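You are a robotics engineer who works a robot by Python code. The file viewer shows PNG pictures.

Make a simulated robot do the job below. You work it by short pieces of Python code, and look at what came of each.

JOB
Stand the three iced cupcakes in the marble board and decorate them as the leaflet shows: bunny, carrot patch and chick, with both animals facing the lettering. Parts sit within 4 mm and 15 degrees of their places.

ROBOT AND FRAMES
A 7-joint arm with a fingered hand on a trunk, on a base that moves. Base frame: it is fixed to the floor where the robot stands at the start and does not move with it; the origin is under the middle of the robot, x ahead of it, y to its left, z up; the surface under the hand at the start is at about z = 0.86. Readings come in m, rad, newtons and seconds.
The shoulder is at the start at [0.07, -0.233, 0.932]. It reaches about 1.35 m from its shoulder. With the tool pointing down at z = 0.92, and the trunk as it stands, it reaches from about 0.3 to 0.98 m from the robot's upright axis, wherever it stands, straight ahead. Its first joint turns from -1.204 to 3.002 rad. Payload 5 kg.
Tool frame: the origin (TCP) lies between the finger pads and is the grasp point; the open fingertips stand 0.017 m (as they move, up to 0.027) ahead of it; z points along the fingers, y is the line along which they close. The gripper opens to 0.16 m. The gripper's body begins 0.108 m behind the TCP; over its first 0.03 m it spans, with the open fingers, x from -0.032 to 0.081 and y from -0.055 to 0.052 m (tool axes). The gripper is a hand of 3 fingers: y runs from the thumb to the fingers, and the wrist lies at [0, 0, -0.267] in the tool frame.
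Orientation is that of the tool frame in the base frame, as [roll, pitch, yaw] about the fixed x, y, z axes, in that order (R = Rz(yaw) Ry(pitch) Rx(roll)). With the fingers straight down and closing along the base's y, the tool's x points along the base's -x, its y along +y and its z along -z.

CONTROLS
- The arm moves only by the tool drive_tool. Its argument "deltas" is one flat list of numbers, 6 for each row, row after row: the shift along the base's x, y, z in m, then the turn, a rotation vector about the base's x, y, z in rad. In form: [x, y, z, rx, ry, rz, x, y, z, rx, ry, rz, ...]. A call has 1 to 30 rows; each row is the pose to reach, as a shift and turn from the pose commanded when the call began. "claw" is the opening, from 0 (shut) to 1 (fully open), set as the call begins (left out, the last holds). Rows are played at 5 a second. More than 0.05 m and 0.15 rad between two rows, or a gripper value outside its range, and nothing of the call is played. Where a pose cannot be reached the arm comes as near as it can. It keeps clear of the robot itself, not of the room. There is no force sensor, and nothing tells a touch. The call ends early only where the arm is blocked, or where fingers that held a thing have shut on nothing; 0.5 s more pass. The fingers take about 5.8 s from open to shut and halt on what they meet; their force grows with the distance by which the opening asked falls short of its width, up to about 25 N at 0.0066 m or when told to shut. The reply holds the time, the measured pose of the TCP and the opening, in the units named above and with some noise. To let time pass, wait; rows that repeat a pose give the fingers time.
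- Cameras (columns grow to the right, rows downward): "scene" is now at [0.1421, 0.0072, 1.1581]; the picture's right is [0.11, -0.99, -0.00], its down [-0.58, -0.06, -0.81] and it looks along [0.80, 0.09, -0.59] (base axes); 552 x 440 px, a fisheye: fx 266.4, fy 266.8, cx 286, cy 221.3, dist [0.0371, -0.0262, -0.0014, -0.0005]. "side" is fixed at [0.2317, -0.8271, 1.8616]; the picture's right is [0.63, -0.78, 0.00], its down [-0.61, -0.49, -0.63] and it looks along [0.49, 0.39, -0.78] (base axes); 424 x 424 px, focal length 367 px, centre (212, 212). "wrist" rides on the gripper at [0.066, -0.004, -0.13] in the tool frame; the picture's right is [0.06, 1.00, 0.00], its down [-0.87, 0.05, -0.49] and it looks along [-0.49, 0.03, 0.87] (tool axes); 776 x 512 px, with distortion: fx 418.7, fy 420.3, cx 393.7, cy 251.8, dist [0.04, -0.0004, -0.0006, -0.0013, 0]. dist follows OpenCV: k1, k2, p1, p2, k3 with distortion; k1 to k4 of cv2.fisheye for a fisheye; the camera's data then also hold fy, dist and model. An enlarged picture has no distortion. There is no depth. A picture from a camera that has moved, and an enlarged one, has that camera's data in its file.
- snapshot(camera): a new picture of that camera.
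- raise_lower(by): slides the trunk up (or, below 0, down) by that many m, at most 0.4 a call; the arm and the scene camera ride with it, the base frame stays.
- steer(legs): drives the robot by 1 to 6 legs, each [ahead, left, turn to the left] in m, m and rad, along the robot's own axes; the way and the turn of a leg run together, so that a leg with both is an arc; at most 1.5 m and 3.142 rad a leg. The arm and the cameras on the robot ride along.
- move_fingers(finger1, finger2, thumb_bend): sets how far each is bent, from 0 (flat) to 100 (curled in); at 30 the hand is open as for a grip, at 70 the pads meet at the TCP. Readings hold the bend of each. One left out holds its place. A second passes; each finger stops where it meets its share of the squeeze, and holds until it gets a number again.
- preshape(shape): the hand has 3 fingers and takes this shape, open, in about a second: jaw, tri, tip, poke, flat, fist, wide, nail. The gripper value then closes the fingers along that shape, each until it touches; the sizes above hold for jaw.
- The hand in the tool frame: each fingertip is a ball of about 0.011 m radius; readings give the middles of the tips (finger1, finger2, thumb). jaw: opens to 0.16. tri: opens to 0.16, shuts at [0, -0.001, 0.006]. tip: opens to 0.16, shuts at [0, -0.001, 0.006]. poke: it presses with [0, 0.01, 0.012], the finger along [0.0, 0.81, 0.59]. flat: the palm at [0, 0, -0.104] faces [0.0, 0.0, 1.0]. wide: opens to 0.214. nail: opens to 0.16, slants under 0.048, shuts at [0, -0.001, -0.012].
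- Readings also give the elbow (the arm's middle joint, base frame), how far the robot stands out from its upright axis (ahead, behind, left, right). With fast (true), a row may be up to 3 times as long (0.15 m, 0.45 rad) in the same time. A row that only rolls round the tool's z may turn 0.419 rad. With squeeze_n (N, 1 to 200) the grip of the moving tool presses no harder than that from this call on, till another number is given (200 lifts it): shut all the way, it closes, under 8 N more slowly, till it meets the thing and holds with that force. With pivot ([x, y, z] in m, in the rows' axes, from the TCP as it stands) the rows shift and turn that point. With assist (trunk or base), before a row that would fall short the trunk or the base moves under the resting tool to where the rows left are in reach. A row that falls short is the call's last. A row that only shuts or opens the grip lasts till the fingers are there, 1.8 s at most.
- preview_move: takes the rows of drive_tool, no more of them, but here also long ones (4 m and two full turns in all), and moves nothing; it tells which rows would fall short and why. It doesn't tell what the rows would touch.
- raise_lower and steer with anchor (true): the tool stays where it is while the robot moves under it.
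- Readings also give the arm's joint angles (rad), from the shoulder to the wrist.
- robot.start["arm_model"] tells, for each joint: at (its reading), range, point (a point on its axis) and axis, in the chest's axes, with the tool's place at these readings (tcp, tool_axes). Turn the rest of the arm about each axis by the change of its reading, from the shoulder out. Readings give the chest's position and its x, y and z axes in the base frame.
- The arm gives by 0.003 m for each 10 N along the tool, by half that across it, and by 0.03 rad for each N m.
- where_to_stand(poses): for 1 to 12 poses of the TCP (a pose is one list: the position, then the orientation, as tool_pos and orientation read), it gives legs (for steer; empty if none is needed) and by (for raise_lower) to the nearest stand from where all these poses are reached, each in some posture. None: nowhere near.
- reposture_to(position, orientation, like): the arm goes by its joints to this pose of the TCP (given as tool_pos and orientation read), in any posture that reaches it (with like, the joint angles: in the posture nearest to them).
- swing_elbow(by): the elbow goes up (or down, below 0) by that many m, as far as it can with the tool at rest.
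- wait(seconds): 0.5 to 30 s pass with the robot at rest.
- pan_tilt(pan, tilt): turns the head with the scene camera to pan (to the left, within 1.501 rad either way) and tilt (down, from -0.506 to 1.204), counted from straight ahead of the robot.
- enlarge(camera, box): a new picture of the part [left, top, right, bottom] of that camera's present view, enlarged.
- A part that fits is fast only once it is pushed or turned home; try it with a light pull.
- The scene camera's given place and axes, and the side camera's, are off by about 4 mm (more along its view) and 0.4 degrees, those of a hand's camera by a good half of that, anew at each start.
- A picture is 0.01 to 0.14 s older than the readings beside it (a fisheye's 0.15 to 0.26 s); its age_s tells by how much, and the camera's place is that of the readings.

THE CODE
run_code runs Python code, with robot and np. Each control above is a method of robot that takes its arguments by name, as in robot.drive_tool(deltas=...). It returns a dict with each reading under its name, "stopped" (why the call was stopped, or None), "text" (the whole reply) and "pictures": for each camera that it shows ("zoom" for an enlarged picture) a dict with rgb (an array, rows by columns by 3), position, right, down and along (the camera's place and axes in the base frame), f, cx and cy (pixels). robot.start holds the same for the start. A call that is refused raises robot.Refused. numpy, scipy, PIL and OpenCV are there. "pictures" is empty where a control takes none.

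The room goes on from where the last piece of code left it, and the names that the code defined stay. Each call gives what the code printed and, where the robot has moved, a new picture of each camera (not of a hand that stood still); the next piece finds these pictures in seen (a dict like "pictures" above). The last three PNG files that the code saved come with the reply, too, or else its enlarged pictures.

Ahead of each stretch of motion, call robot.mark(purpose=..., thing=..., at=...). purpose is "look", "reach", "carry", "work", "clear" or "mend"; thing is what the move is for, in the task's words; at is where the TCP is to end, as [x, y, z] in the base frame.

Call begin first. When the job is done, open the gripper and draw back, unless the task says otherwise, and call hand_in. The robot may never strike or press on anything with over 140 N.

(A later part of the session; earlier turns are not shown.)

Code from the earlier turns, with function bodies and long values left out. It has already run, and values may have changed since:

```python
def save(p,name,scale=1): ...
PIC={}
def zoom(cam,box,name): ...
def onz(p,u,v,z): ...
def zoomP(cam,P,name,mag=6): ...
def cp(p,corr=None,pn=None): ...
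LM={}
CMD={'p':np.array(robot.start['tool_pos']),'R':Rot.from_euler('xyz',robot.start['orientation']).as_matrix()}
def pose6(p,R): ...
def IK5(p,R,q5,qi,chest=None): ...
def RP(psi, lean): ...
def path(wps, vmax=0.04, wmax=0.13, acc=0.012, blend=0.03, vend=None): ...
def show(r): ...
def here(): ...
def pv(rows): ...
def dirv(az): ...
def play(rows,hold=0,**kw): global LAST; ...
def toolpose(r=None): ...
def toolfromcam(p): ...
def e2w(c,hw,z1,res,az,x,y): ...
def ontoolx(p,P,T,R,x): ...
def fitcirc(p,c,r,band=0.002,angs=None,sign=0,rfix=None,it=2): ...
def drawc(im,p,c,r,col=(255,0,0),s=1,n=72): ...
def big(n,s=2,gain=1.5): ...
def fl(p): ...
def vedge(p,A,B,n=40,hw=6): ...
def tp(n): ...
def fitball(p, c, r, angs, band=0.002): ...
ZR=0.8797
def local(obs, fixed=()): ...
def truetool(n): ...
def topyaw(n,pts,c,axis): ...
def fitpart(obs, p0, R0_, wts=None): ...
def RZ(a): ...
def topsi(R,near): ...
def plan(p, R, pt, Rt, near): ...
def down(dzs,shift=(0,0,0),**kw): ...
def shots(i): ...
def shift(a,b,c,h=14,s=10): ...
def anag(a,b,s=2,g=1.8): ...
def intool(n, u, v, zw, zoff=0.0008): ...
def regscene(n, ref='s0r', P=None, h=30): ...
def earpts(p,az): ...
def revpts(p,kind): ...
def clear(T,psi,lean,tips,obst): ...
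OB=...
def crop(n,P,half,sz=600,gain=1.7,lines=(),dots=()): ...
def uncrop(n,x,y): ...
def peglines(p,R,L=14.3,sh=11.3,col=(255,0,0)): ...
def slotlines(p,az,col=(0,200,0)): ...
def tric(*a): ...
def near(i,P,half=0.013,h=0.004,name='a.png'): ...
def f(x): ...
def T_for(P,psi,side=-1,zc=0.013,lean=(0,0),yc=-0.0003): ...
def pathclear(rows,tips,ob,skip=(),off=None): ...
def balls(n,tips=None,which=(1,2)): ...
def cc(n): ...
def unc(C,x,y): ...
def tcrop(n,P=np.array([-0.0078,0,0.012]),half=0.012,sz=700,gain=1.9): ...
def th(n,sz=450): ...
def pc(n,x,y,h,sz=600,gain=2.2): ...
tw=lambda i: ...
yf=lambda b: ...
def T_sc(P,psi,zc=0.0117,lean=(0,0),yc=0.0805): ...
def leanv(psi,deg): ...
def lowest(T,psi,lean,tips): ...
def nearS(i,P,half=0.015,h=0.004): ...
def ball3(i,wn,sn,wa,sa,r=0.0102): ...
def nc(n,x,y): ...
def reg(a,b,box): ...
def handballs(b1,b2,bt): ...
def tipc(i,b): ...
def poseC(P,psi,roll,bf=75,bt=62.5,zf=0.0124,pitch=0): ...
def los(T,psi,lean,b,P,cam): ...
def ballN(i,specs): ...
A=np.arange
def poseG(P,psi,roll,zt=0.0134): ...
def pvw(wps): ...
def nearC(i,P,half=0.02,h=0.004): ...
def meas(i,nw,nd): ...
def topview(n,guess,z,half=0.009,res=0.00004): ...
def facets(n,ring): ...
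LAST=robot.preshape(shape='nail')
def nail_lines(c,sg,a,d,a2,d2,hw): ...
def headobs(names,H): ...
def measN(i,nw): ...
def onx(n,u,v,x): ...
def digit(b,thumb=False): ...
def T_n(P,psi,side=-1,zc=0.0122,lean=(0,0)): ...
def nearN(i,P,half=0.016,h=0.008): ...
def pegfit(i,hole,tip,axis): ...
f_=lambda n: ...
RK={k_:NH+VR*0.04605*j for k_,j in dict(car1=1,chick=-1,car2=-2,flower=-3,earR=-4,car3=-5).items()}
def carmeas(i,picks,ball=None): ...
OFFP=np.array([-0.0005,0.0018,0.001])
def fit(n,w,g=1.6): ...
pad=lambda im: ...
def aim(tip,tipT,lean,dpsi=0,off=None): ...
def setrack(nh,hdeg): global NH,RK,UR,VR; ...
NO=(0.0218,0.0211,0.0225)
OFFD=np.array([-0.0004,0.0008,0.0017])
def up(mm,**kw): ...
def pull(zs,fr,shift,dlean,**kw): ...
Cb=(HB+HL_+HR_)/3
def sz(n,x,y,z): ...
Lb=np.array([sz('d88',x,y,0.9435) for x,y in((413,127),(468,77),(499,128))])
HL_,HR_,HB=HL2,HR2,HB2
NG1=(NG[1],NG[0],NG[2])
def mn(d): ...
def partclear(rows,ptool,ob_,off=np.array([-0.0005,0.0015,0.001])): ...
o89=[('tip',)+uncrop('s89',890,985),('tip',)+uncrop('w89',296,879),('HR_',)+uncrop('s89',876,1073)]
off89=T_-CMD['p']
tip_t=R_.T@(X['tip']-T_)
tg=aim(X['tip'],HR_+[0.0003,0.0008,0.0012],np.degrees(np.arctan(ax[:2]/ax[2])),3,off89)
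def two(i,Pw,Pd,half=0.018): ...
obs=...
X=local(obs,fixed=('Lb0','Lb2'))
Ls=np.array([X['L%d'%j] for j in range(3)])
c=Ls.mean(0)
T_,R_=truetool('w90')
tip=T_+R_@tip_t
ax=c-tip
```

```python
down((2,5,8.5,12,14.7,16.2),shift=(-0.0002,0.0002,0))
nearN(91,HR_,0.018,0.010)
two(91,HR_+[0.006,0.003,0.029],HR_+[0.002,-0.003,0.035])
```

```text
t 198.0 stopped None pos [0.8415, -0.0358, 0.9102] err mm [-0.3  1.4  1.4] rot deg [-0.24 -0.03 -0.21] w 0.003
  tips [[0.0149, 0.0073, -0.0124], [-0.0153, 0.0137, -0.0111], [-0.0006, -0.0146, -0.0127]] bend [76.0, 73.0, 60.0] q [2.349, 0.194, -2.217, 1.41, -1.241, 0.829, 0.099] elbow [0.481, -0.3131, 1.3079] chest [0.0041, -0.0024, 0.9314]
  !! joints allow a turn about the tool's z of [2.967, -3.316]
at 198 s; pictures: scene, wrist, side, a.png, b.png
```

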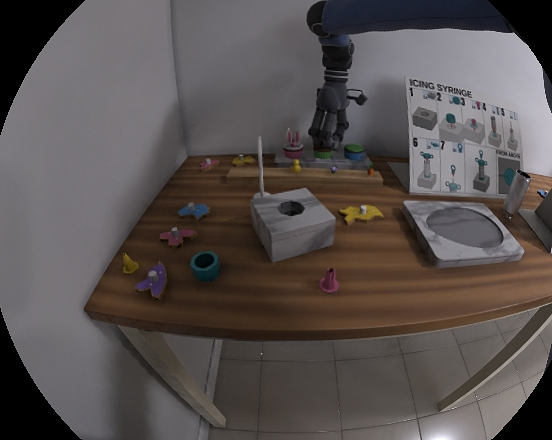

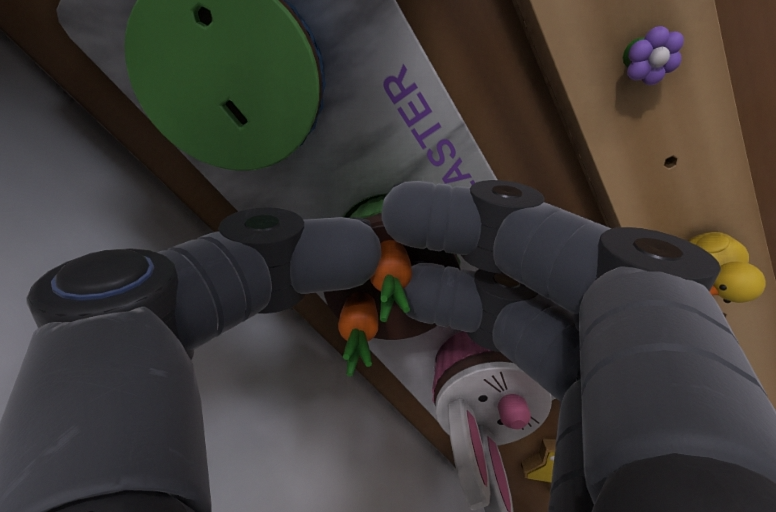

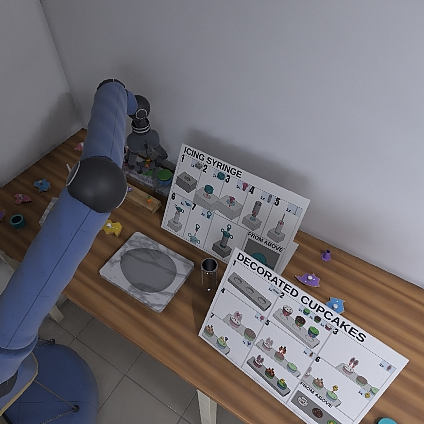

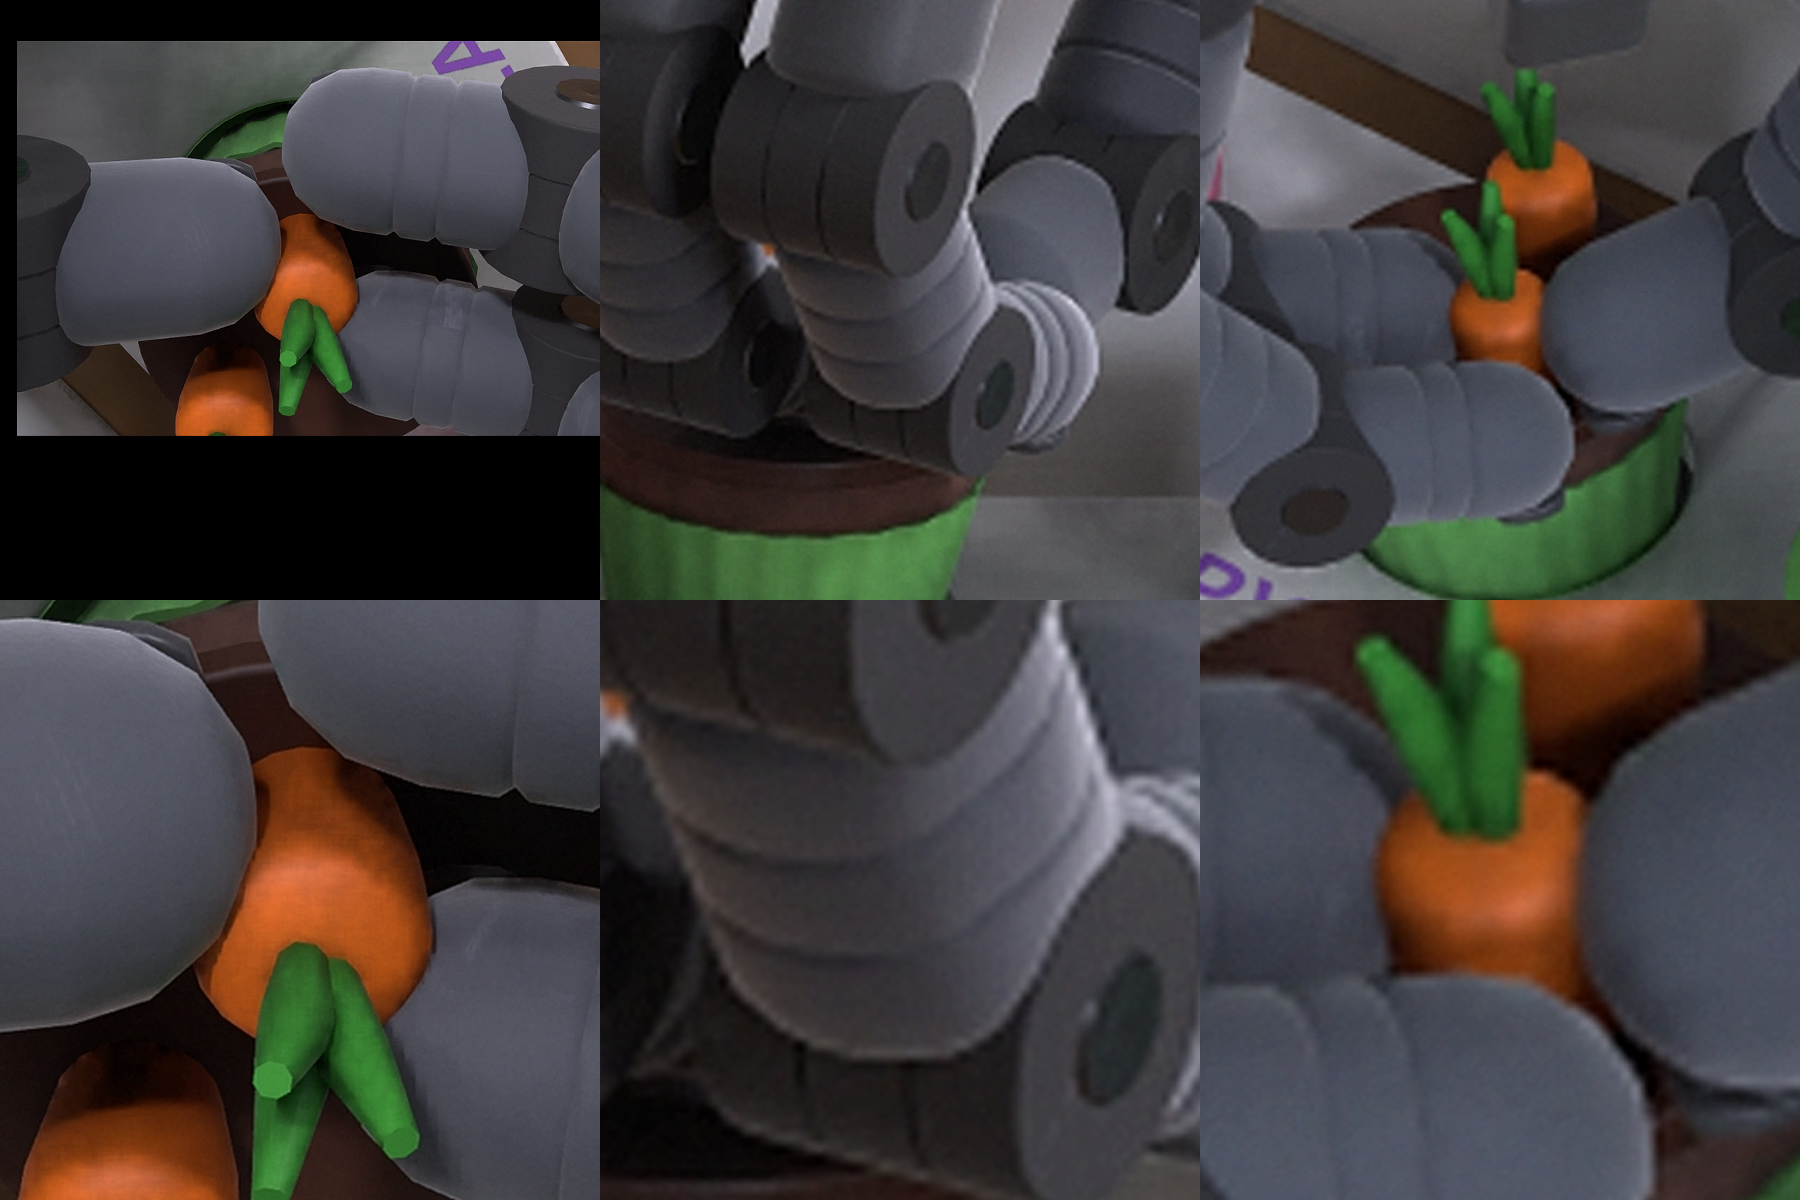

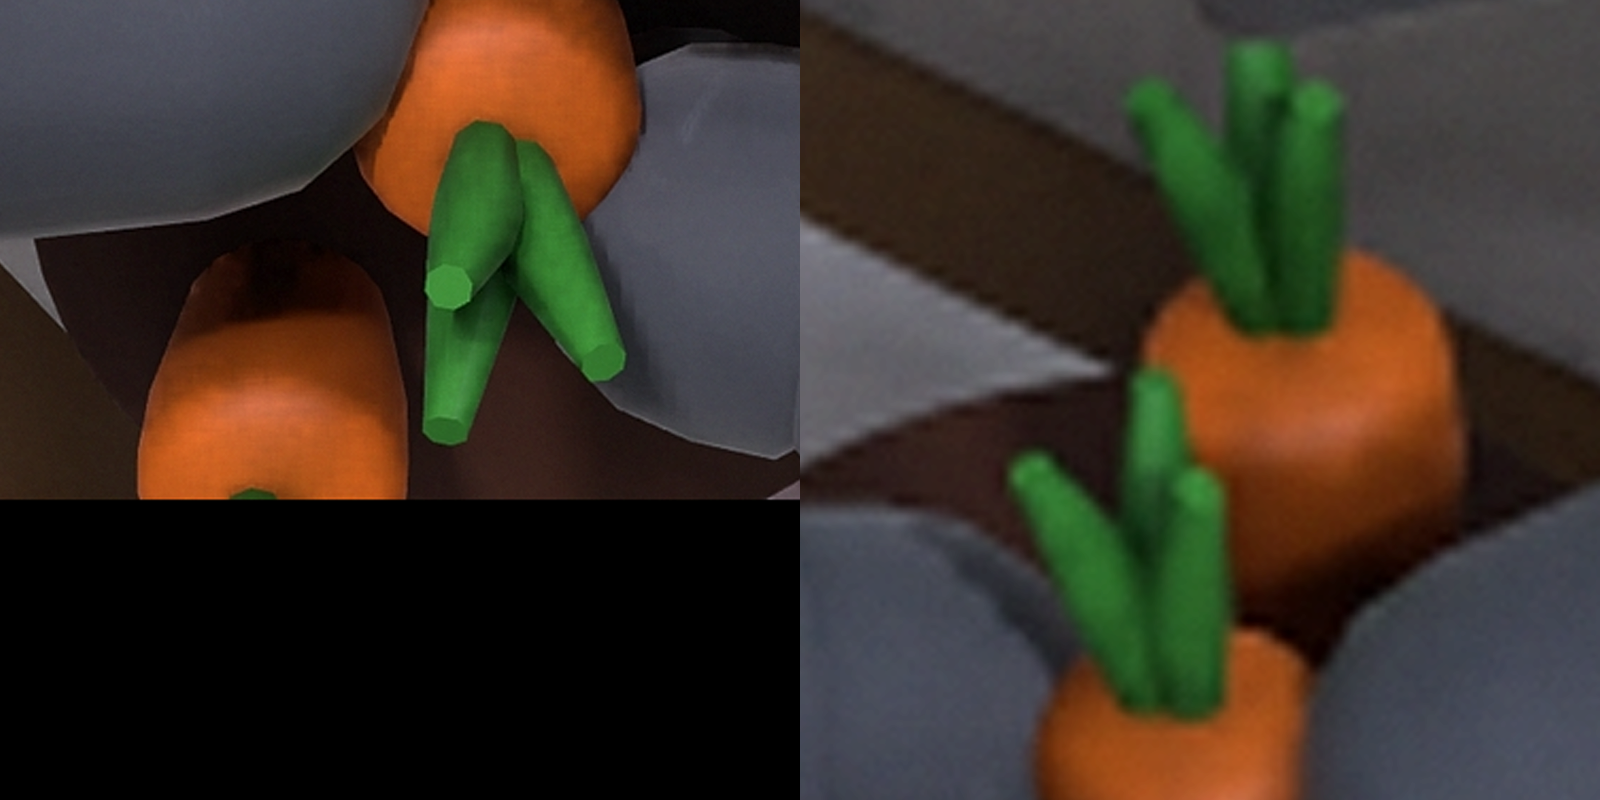

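```python
Lr=np.array([sz('D91',x,y,0.9435) for x,y in((1032,470),(1154,380),(1198,485))]); print('leaves - hole if seated',np.round((Lr.mean(0)-HR_)*1e3,2))
setrack(np.array([0.737,0.0024,0])+dirv(94.2)*0.0921,4.2)
zoomP('side',RK['car3']+[0,0.015,0.012],'d91c',10); zoomP('scene',RK['car3']+[0,0,0.015],'s91c',12)
save(np.hstack([crop(n,RK['car3']+[0,0,0.017],0.025,700,dots=[(RK['car3']+[0,0,0.0333],(255,0,0))]) for n in('s91c','d91c')]),'a.png')
```

```text
leaves - hole if seated [-0.96 -1.07 33.3 ]
at 198 s; pictures: a.png
```

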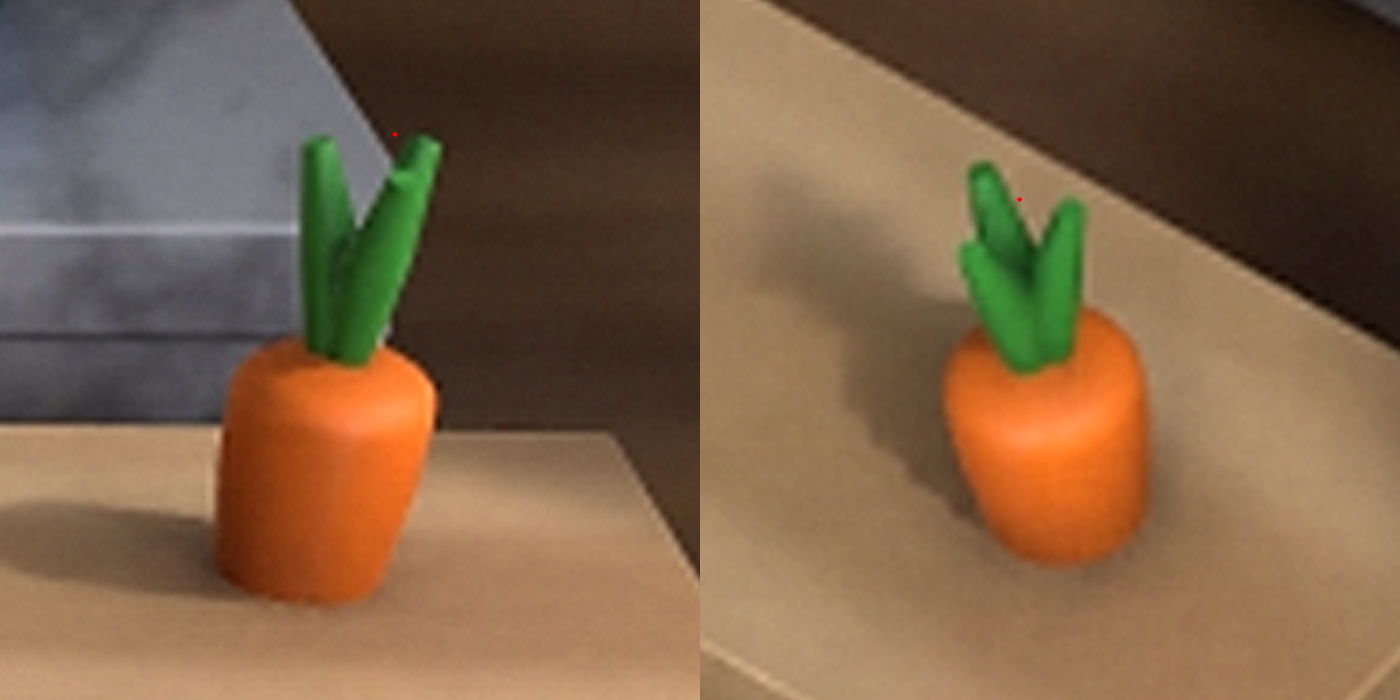

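```python
obs=[]
for j,(a,b) in enumerate(zip([(320,143),(427,143),(403,181)],[(982,168),(1072,208),(972,253)])): obs+=[('L%d'%j,)+uncrop('s91c',*a),('L%d'%j,)+uncrop('d91c',*b)]
X=local(obs); Ls=np.array([X['L%d'%j] for j in range(3)]); c=Ls.mean(0); print(c,np.round(np.degrees(np.arctan2(*(Ls-c)[:,1::-1].T)),1))
L3=np.array([sz('d91c',x,y,ZR+0.0333) for x,y in[(982,168),(1072,208),(972,253)]]); print(L3.mean(0),RK['car3'])
C3=np.r_[(L3.mean(0)[:2]+c[:2])/2,ZR]; OB['car3']=revpts(C3,'car'); OB['carR']=revpts(HR_,'car')
for psi in (20,25,30,35,140,150):
    T=T_n(C3,psi,1,0.0133); print(psi,clear(T,psi,(0,0),NO,OB),[los(T+[0,0,0.005],psi,(0,0),NO,C3+[0,0,0.0333],c_) for c_ in('scene','side')])
for psi in (92,97,102):
    T=T_n(HL_,psi,1,0.0133); print(psi,[los(T+[0,0,0.017],psi,(0,0),NG1,HL_+[0,0,0.002],c_) for c_ in('wrist','scene','side')],[los(T+[0,0,0.017],psi,(0,0),NG1,HL_+[0,0,0.05],c_) for c_ in('scene','side')])
```

```text
res mm [0.02 0.02 0.07 0.07 0.08 0.08]
[ 0.7466 -0.1346  0.9118] [  69.6  -50.1 -170.8]
[ 0.7459 -0.1355  0.913 ] [ 0.7471 -0.1354  0.8797]
20 {'leaflet': (16.9, 'thPIP'), 'flower': (22.6, 'f2mid'), 'car3': (5.5, 'thdistal'), 'rack': (0.2, 'f2nail')} [(14.5, 'f1distal'), (16.2, 'thdistal')]
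25 {'leaflet': (18.1, 'thPIP'), 'flower': (21.9, 'f2mid'), 'car3': (5.5, 'thdistal'), 'rack': (0.5, 'f1nail'), 'board': (22.4, 'thDIP')} [(14.0, 'f1distal'), (16.2, 'thdistal')]
30 {'leaflet': (19.8, 'thPIP'), 'flower': (20.2, 'f2DIP'), 'car3': (5.5, 'thdistal'), 'rack': (0.6, 'f1nail'), 'board': (18.6, 'thDIP')} [(13.6, 'f1distal'), (16.2, 'thdistal')]
35 {'leaflet': (22.2, 'thPIP'), 'flower': (19.2, 'f2DIP'), 'car3': (5.5, 'thdistal'), 'rack': (0.4, 'thnail'), 'board': (15.3, 'thDIP')} [(13.1, 'f1distal'), (12.7, 'cam')]
140 {'leaflet': (21.4, 'f1PIP'), 'car3': (5.5, 'thdistal'), 'rack': (0.5, 'f1nail'), 'board': (17.1, 'thDIP')} [(15.9, 'f2distal'), (-7.3, 'f1prox')]
150 {'leaflet': (15.1, 'f1PIP'), 'car3': (5.5, 'thdistal'), 'rack': (1.0, 'f1nail'), 'board': (22.3, 'thDIP')} [(16.2, 'thdistal'), (0.9, 'f1prox')]
92 [(4.4, 'f1distal'), (13.7, 'f1distal'), (2.2, 'f1distal')] [(-1.0, 'f1prox'), (13.8, 'thdistal')]
97 [(4.4, 'f1distal'), (14.4, 'f1distal'), (1.3, 'f1distal')] [(1.0, 'f2prox'), (13.8, 'thdistal')]
102 [(4.4, 'f1distal'), (15.1, 'f1distal'), (0.7, 'f1distal')] [(-4.5, 'f2prox'), (13.8, 'thdistal')]
at 198 s; pictures: none, as the robot has not moved
```

```python
psi=16; Tg=T_n(C3,psi,1,0.0137); pre=Tg+[0,0,0.005]-OFFD
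p0=CMD['p'].copy()
rows=path([(p0+[0,0,0.036]+dirv(238)*0.006,58,(0,0)),(pre+[0,0,0.042]+dirv(25)*0.003,psi,(0,0)),(pre,psi,(0,0))],vmax=0.028,acc=0.006,blend=(0.022,0.028))
print(pathclear(rows,NO,OB,off=OFFP)); ok=pv(rows)
pc=pathclear(rows,NO,OB,skip=('brown',),off=OFFP)
if ok and min(v[0] for v in pc.values())>3:
    robot.mark(purpose='clear',thing='second carrot',at=fl(p0+[0,0,0.036]))
    down((0,),claw=0.125)
    print(LAST['fingertips'])
```

```text
{'wall': (21.9, 'thPIP', 0), 'brown': (0.7, 'thnail', 0), 'green': (10.2, 'thDIP', 0), 'carB': (11.9, 'thdistal', 0), 'carR': (4.7, 'thdistal', 0), 'car3': (5.1, 'thdistal', 12), 'leaflet': (17.3, 'thPIP', 12), 'rack': (4.8, 'f2nail', 12)}
13 rows: every row is in reach
t 199.5 stopped None pos [0.8417, -0.036, 0.91] err mm [-0.1  1.2  1.2] rot deg [-0.03 -0.02 -0.26] w 0.0241
  tips [[0.0153, 0.0199, -0.0122], [-0.0156, 0.0223, -0.0119], [0.0004, -0.0245, -0.0127]] bend [71.0, 69.0, 54.0] q [2.349, 0.194, -2.217, 1.412, -1.241, 0.827, 0.099] elbow [0.4836, -0.313, 1.3091] chest [0.004, -0.0024, 0.9314]
  !! joints allow a turn about the tool's z of [2.967, -3.316]
[[0.0153, 0.0199, -0.0122], [-0.0156, 0.0223, -0.0119], [0.0004, -0.0245, -0.0127]]
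at 200 s; pictures: scene, wrist, side
```

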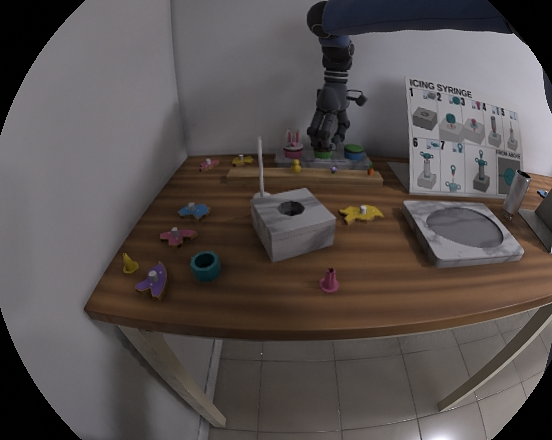

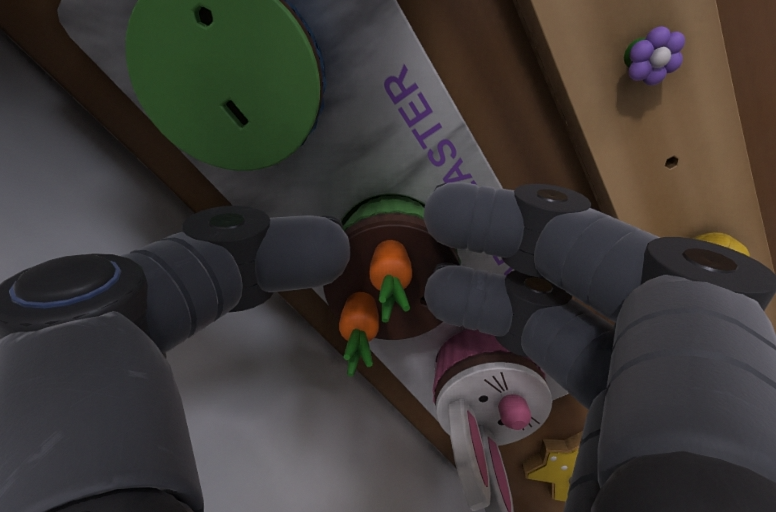

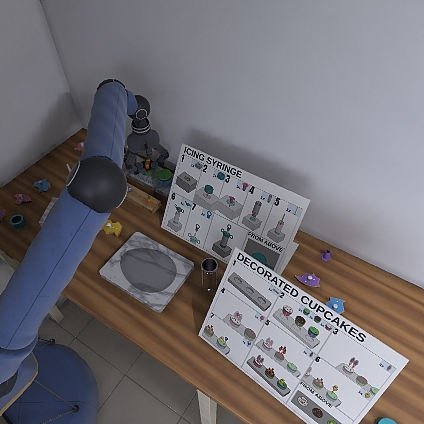

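```python
robot.mark(purpose='reach',thing='third carrot',at=fl(Tg))
play(rows)
nearN(92,C3,0.018,0.02)
zoomP('side',Cb+[0,0,0.01],'d92b',14); zoomP('scene',Cb+[0,0,0.01],'s92b',12)
save(np.hstack([crop(n,Cb+[0,0,0.010],0.036,800,gain=2.2,dots=[(HL_,(0,255,0)),(HR_+[0,0,0.0333],(255,0,0)),(HB+[0,0,0.0333],(255,0,0))]) for n in ('s92b','d92b')]),'b.png')
```

```text
t 202.6 stopped None pos [0.7532, -0.1329, 0.8872] err mm [-0.6  1.3  2. ] rot deg [ 0.15  0.22 -0.1 ] w 0.0203
  tips [[0.0148, 0.0209, -0.0119], [-0.0145, 0.0207, -0.0126], [-0.0002, -0.0218, -0.0128]] bend [71.0, 70.0, 56.0] q [2.402, 0.435, -2.164, 1.738, -1.265, 0.693, 0.909] elbow [0.4366, -0.4387, 1.3021] chest [0.0038, -0.0029, 0.9312]
  !! joints allow a turn about the tool's z of [2.094, -4.014]
at 203 s; pictures: scene, wrist, side, a.png, b.png
```

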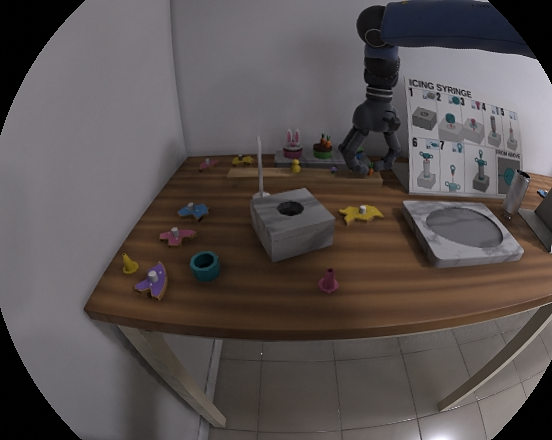

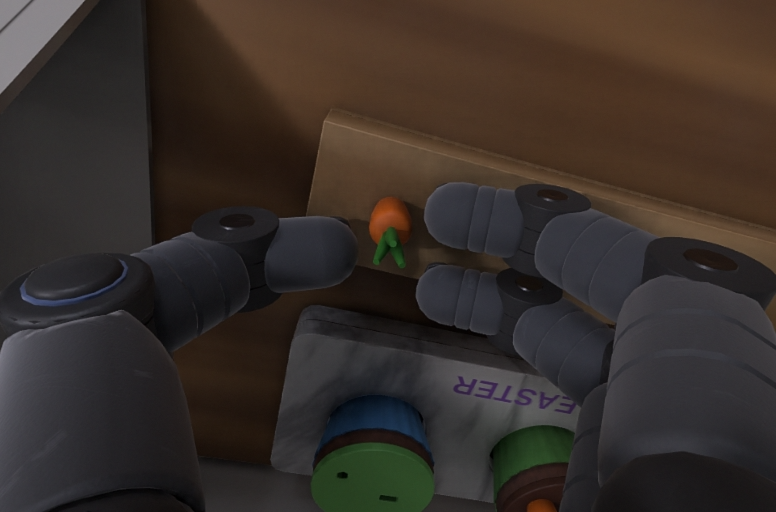

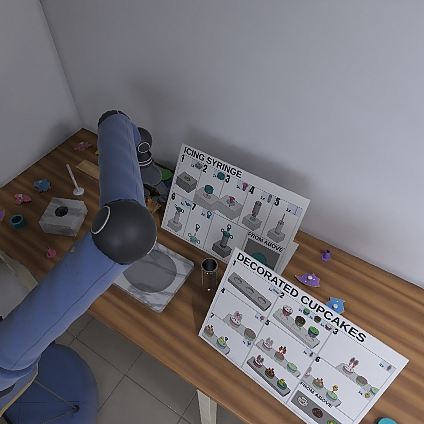

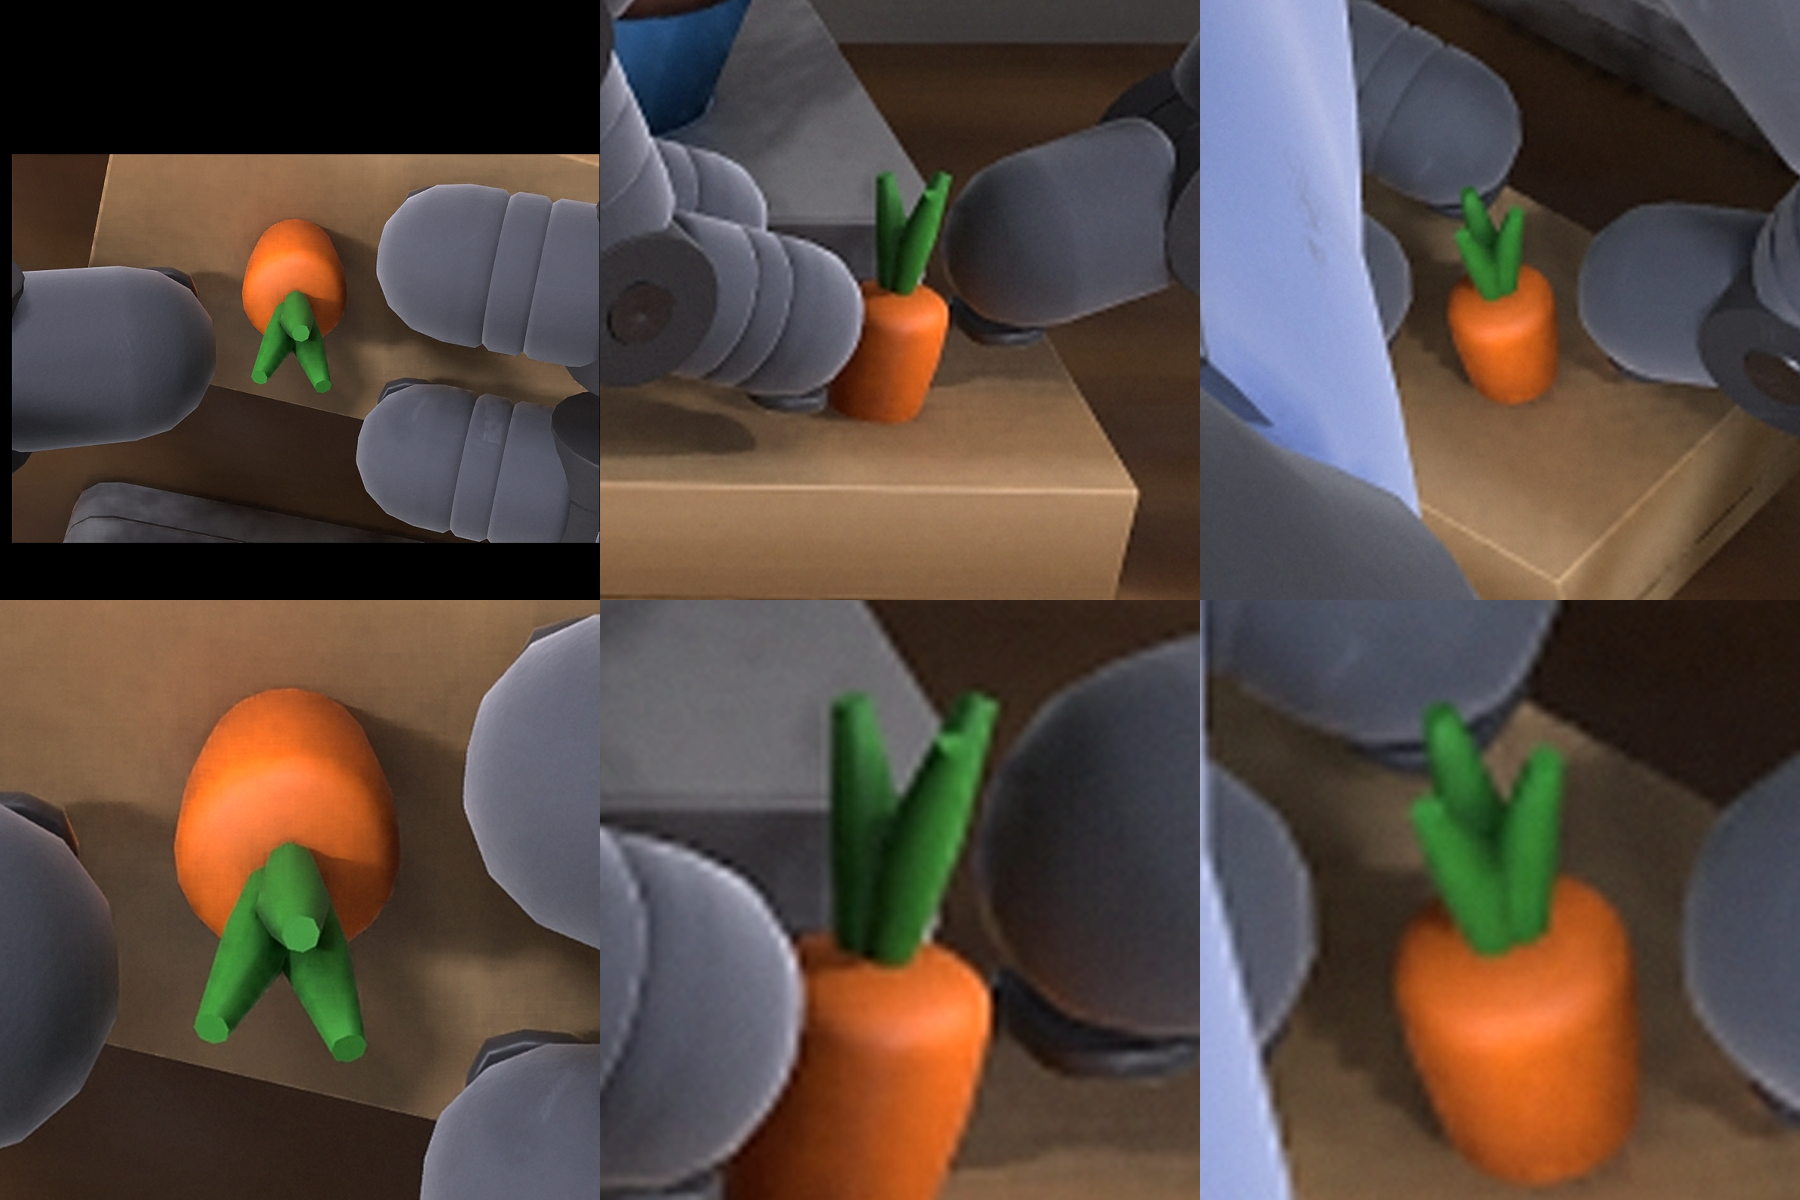

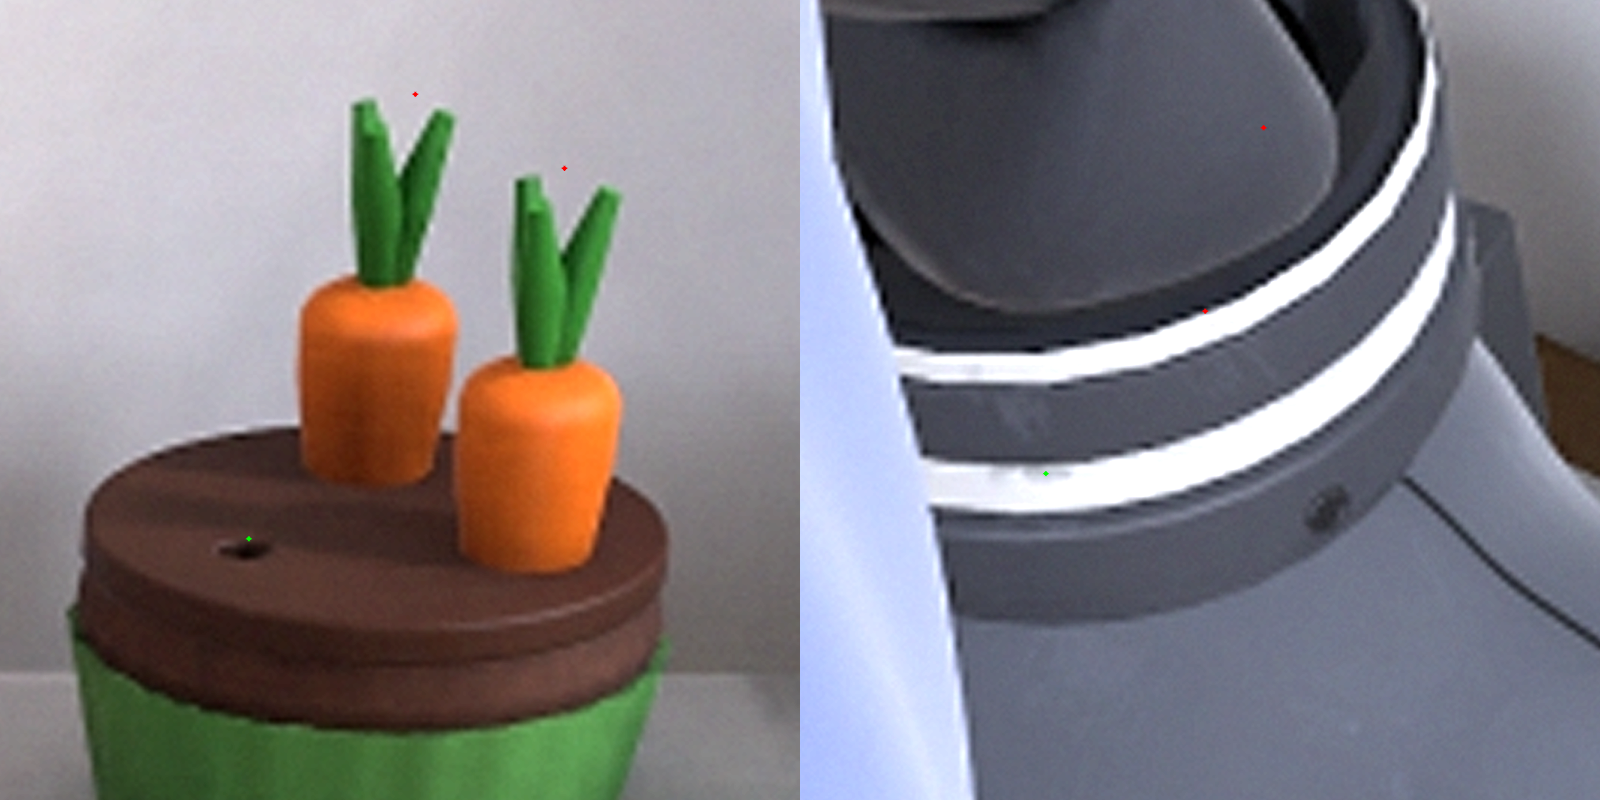

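```python
ct,cw=carmeas(92,{'w':[(348,1047),(212,1027),(302,933)],'s':[(851,701),(980,702),(952,745)],'d':[(1440,711),(1546,758),(1429,811)]},ball=(2,[('w92',A(-70,70,4)),('s92',A(100,250,4)),('d92',A(110,250,4))]))
```

```text
w92 11.37 0.89  s92 11.36 0.5  d92 11.46 0.83
res mm [0.03 0.03 0.01 0.07 0.23 0.05 0.14 0.22 0.02 0.04 0.3  0.27]
leaf centre [ 0.7466 -0.1348  0.9118] az [  69.7  -50.2 -170.8] z [0.9118 0.9117 0.9118] off [-0.0003  0.0014  0.0006]
in tool [ 0.0073  0.0001 -0.026 ] {'f2': array([ 0.0004, -0.0214, -0.0131])}
at 203 s; pictures: none, as the robot has not moved
```

```python
sh=CMD['R']@np.array([-0.0004,0.0003,0])
down((2.5,4.8,5.8),shift=sh)
zoom('wrist',[300,170,490,330],'w93')
print('carrot in tool',intool('w92',*uncrop('w92',287.3,1002.3)[1:],ZR+0.0333,0.002+0.0058))
down((0,),claw=0,squeeze_n=6)
nearN(94,C3,0.018,0.02)
save(np.hstack([tcrop('w%d'%i,np.array([0.0073,0,-0.016]),0.018,600) for i in (93,94)]),'b.png')
```

```text
t 203.6 stopped None pos [0.7535, -0.1327, 0.8815] err mm [-0.6  1.1  2.1] rot deg [ 0.15  0.22 -0.1 ] w 0.0203
  tips [[0.0148, 0.0209, -0.0119], [-0.0145, 0.0207, -0.0126], [-0.0002, -0.0218, -0.0128]] bend [71.0, 70.0, 56.0] q [2.395, 0.436, -2.162, 1.744, -1.262, 0.684, 0.913] elbow [0.4386, -0.4414, 1.3003] chest [0.0039, -0.0029, 0.9312]
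  !! joints allow a turn about the tool's z of [2.094, -4.014]
carrot in tool [ 0.0072  0.0001 -0.0258]
t 204.8 stopped None pos [0.7534, -0.1326, 0.8815] err mm [-0.7  1.2  2.1] rot deg [ 0.17  0.17 -0.1 ] w 0.0049
  tips [[0.0149, 0.0144, -0.0114], [-0.0155, 0.0093, -0.0128], [0.0001, -0.0148, -0.0136]] bend [73.0, 75.0, 59.0] q [2.395, 0.436, -2.162, 1.744, -1.262, 0.684, 0.913] elbow [0.4386, -0.4414, 1.3003] chest [0.0038, -0.0029, 0.9312]
  !! joints allow a turn about the tool's z of [2.094, -4.014]
at 205 s; pictures: scene, wrist, side, a.png, b.png
```

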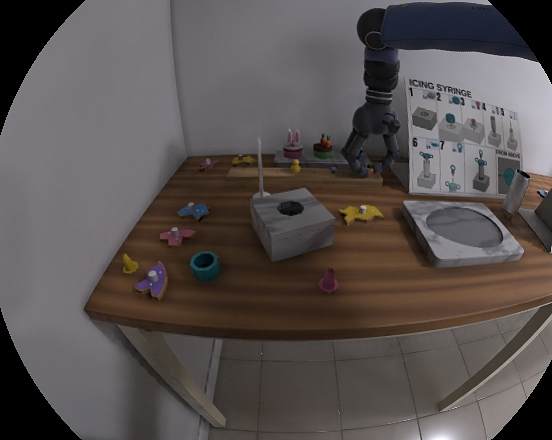

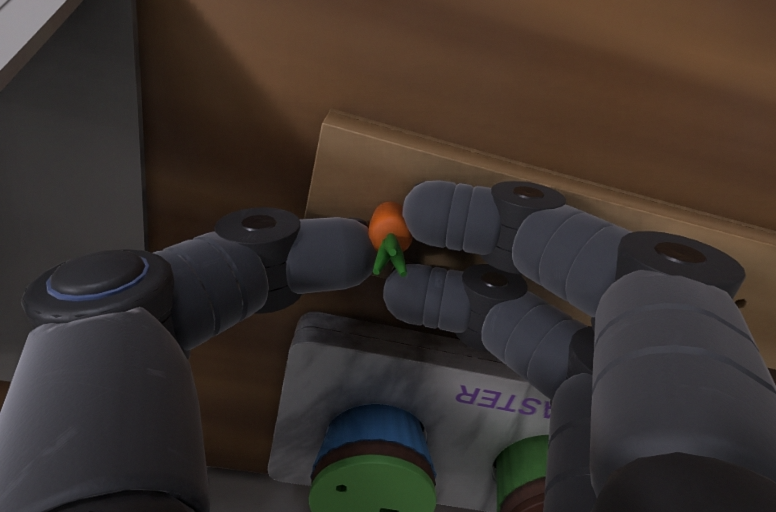

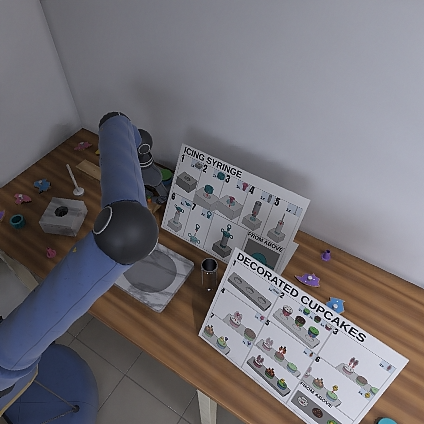

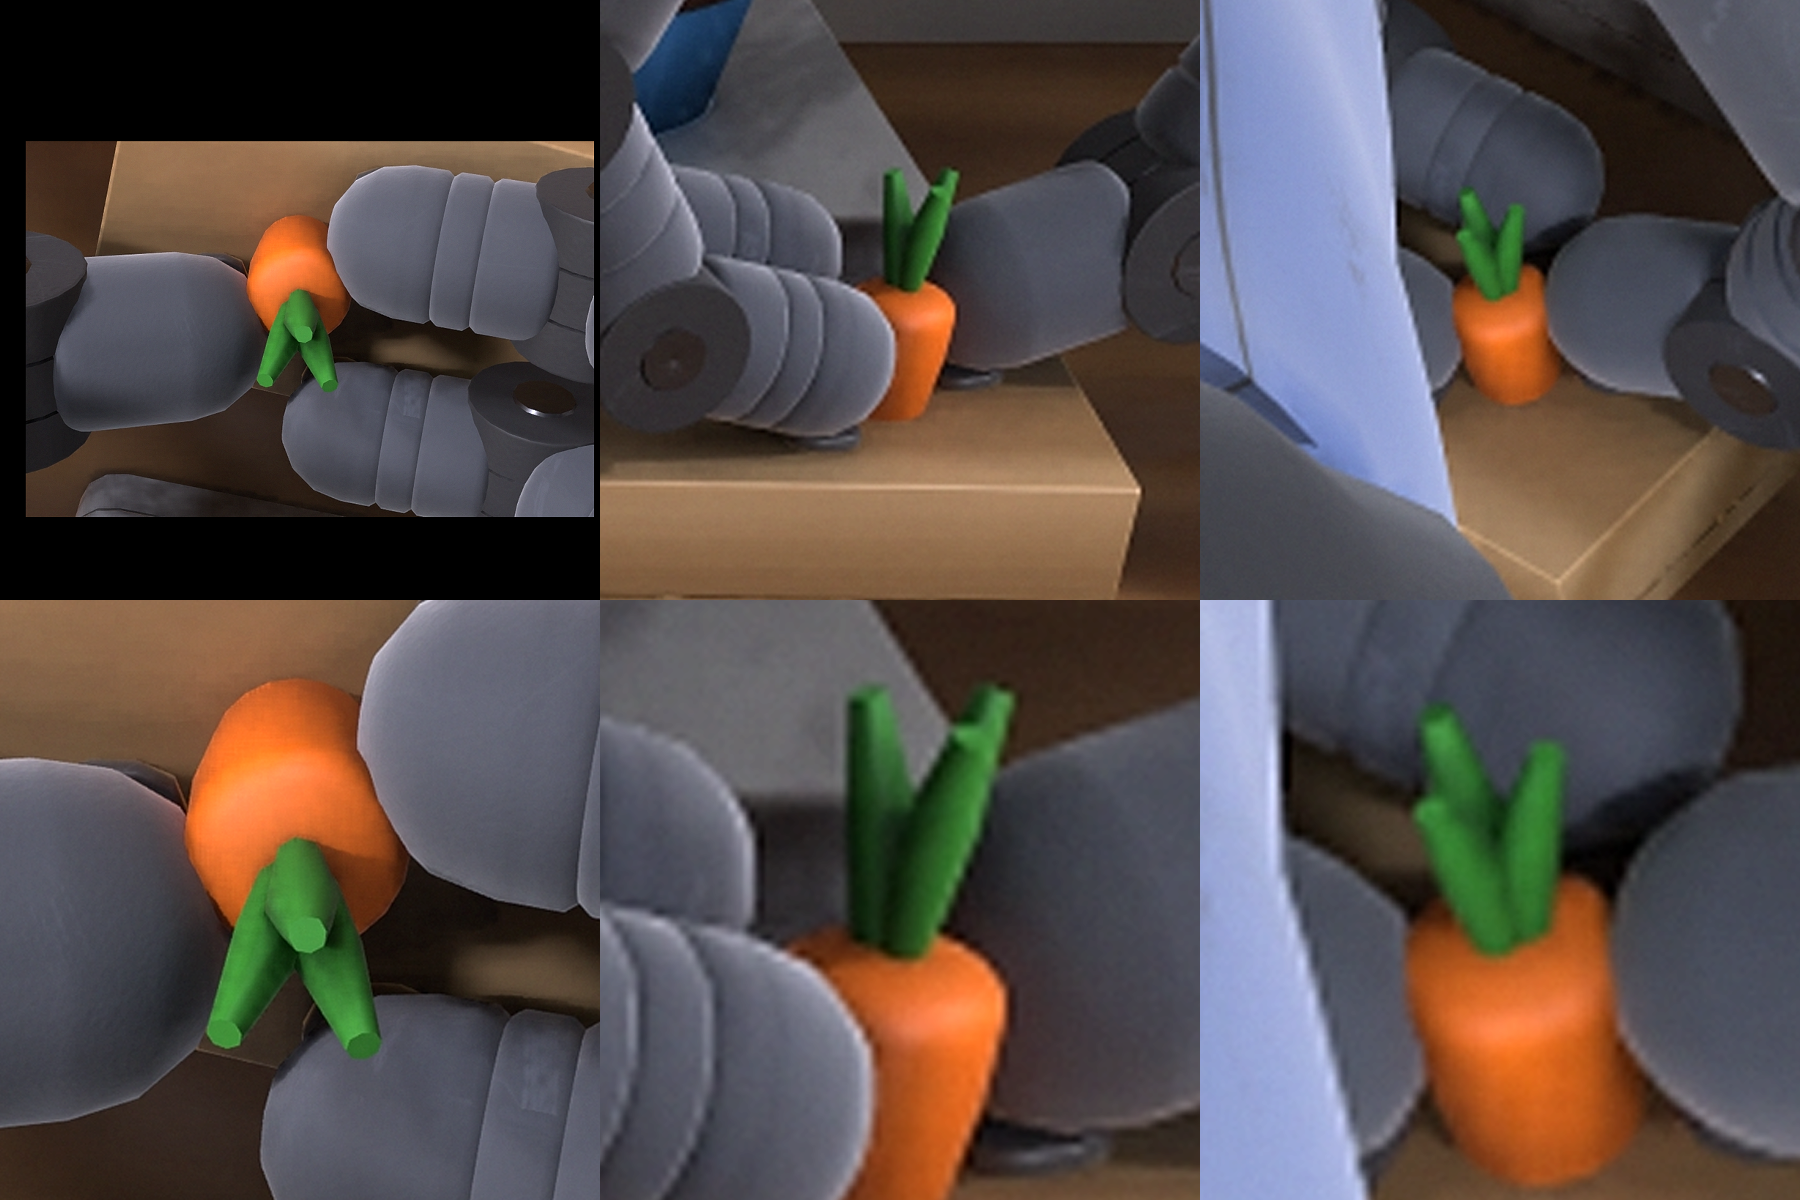

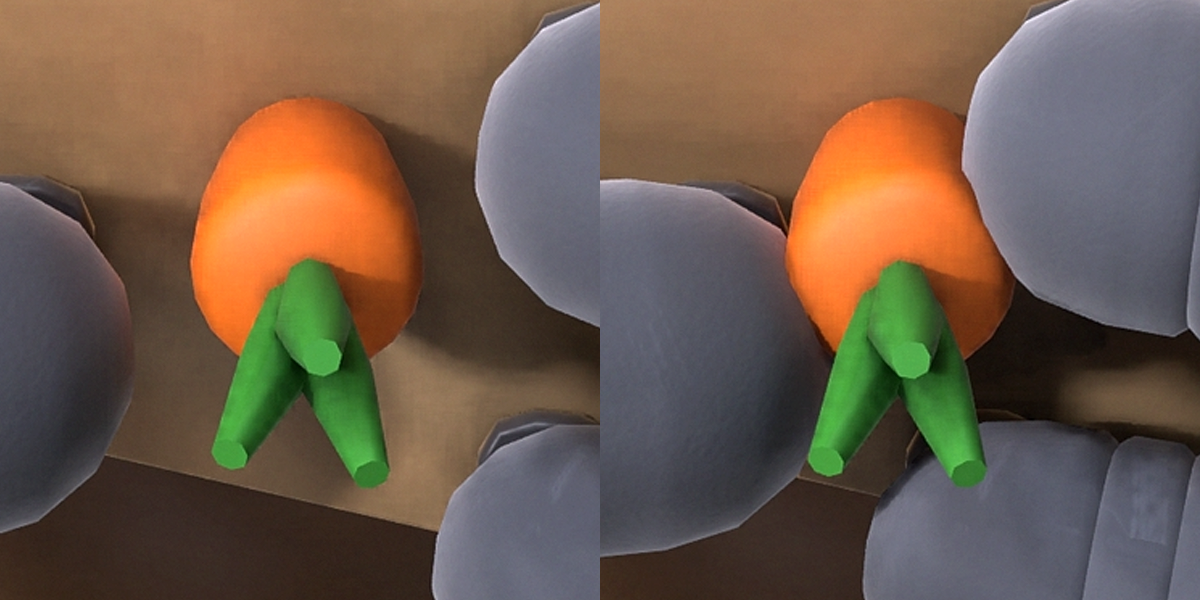

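```python
robot.mark(purpose='carry',thing='third carrot',at=fl(T_n(HL_,97,1,zc=0.0133)))
pull((1,3,5.5,8,10.5),(0.2,0.45,0.7,0.9,1),(0.3,0.7),(0,1.2))
nearN(95,C3,0.027,0.022)
```

```text
t 206.1 stopped None pos [0.7541, -0.131, 0.8921] err mm [-0.3  2.1  2.2] rot deg [ 0.05  0.15 -0.04] w 0.0041
  tips [[0.0149, 0.0144, -0.0114], [-0.0147, 0.0081, -0.0133], [0.0001, -0.0148, -0.0136]] bend [73.0, 75.0, 60.0] q [2.407, 0.417, -2.166, 1.728, -1.285, 0.698, 0.897] elbow [0.4404, -0.4315, 1.3068] chest [0.0037, -0.0028, 0.9313]
  !! joints allow a turn about the tool's z of [2.094, -4.014]
at 206 s; pictures: scene, wrist, side, a.png
```

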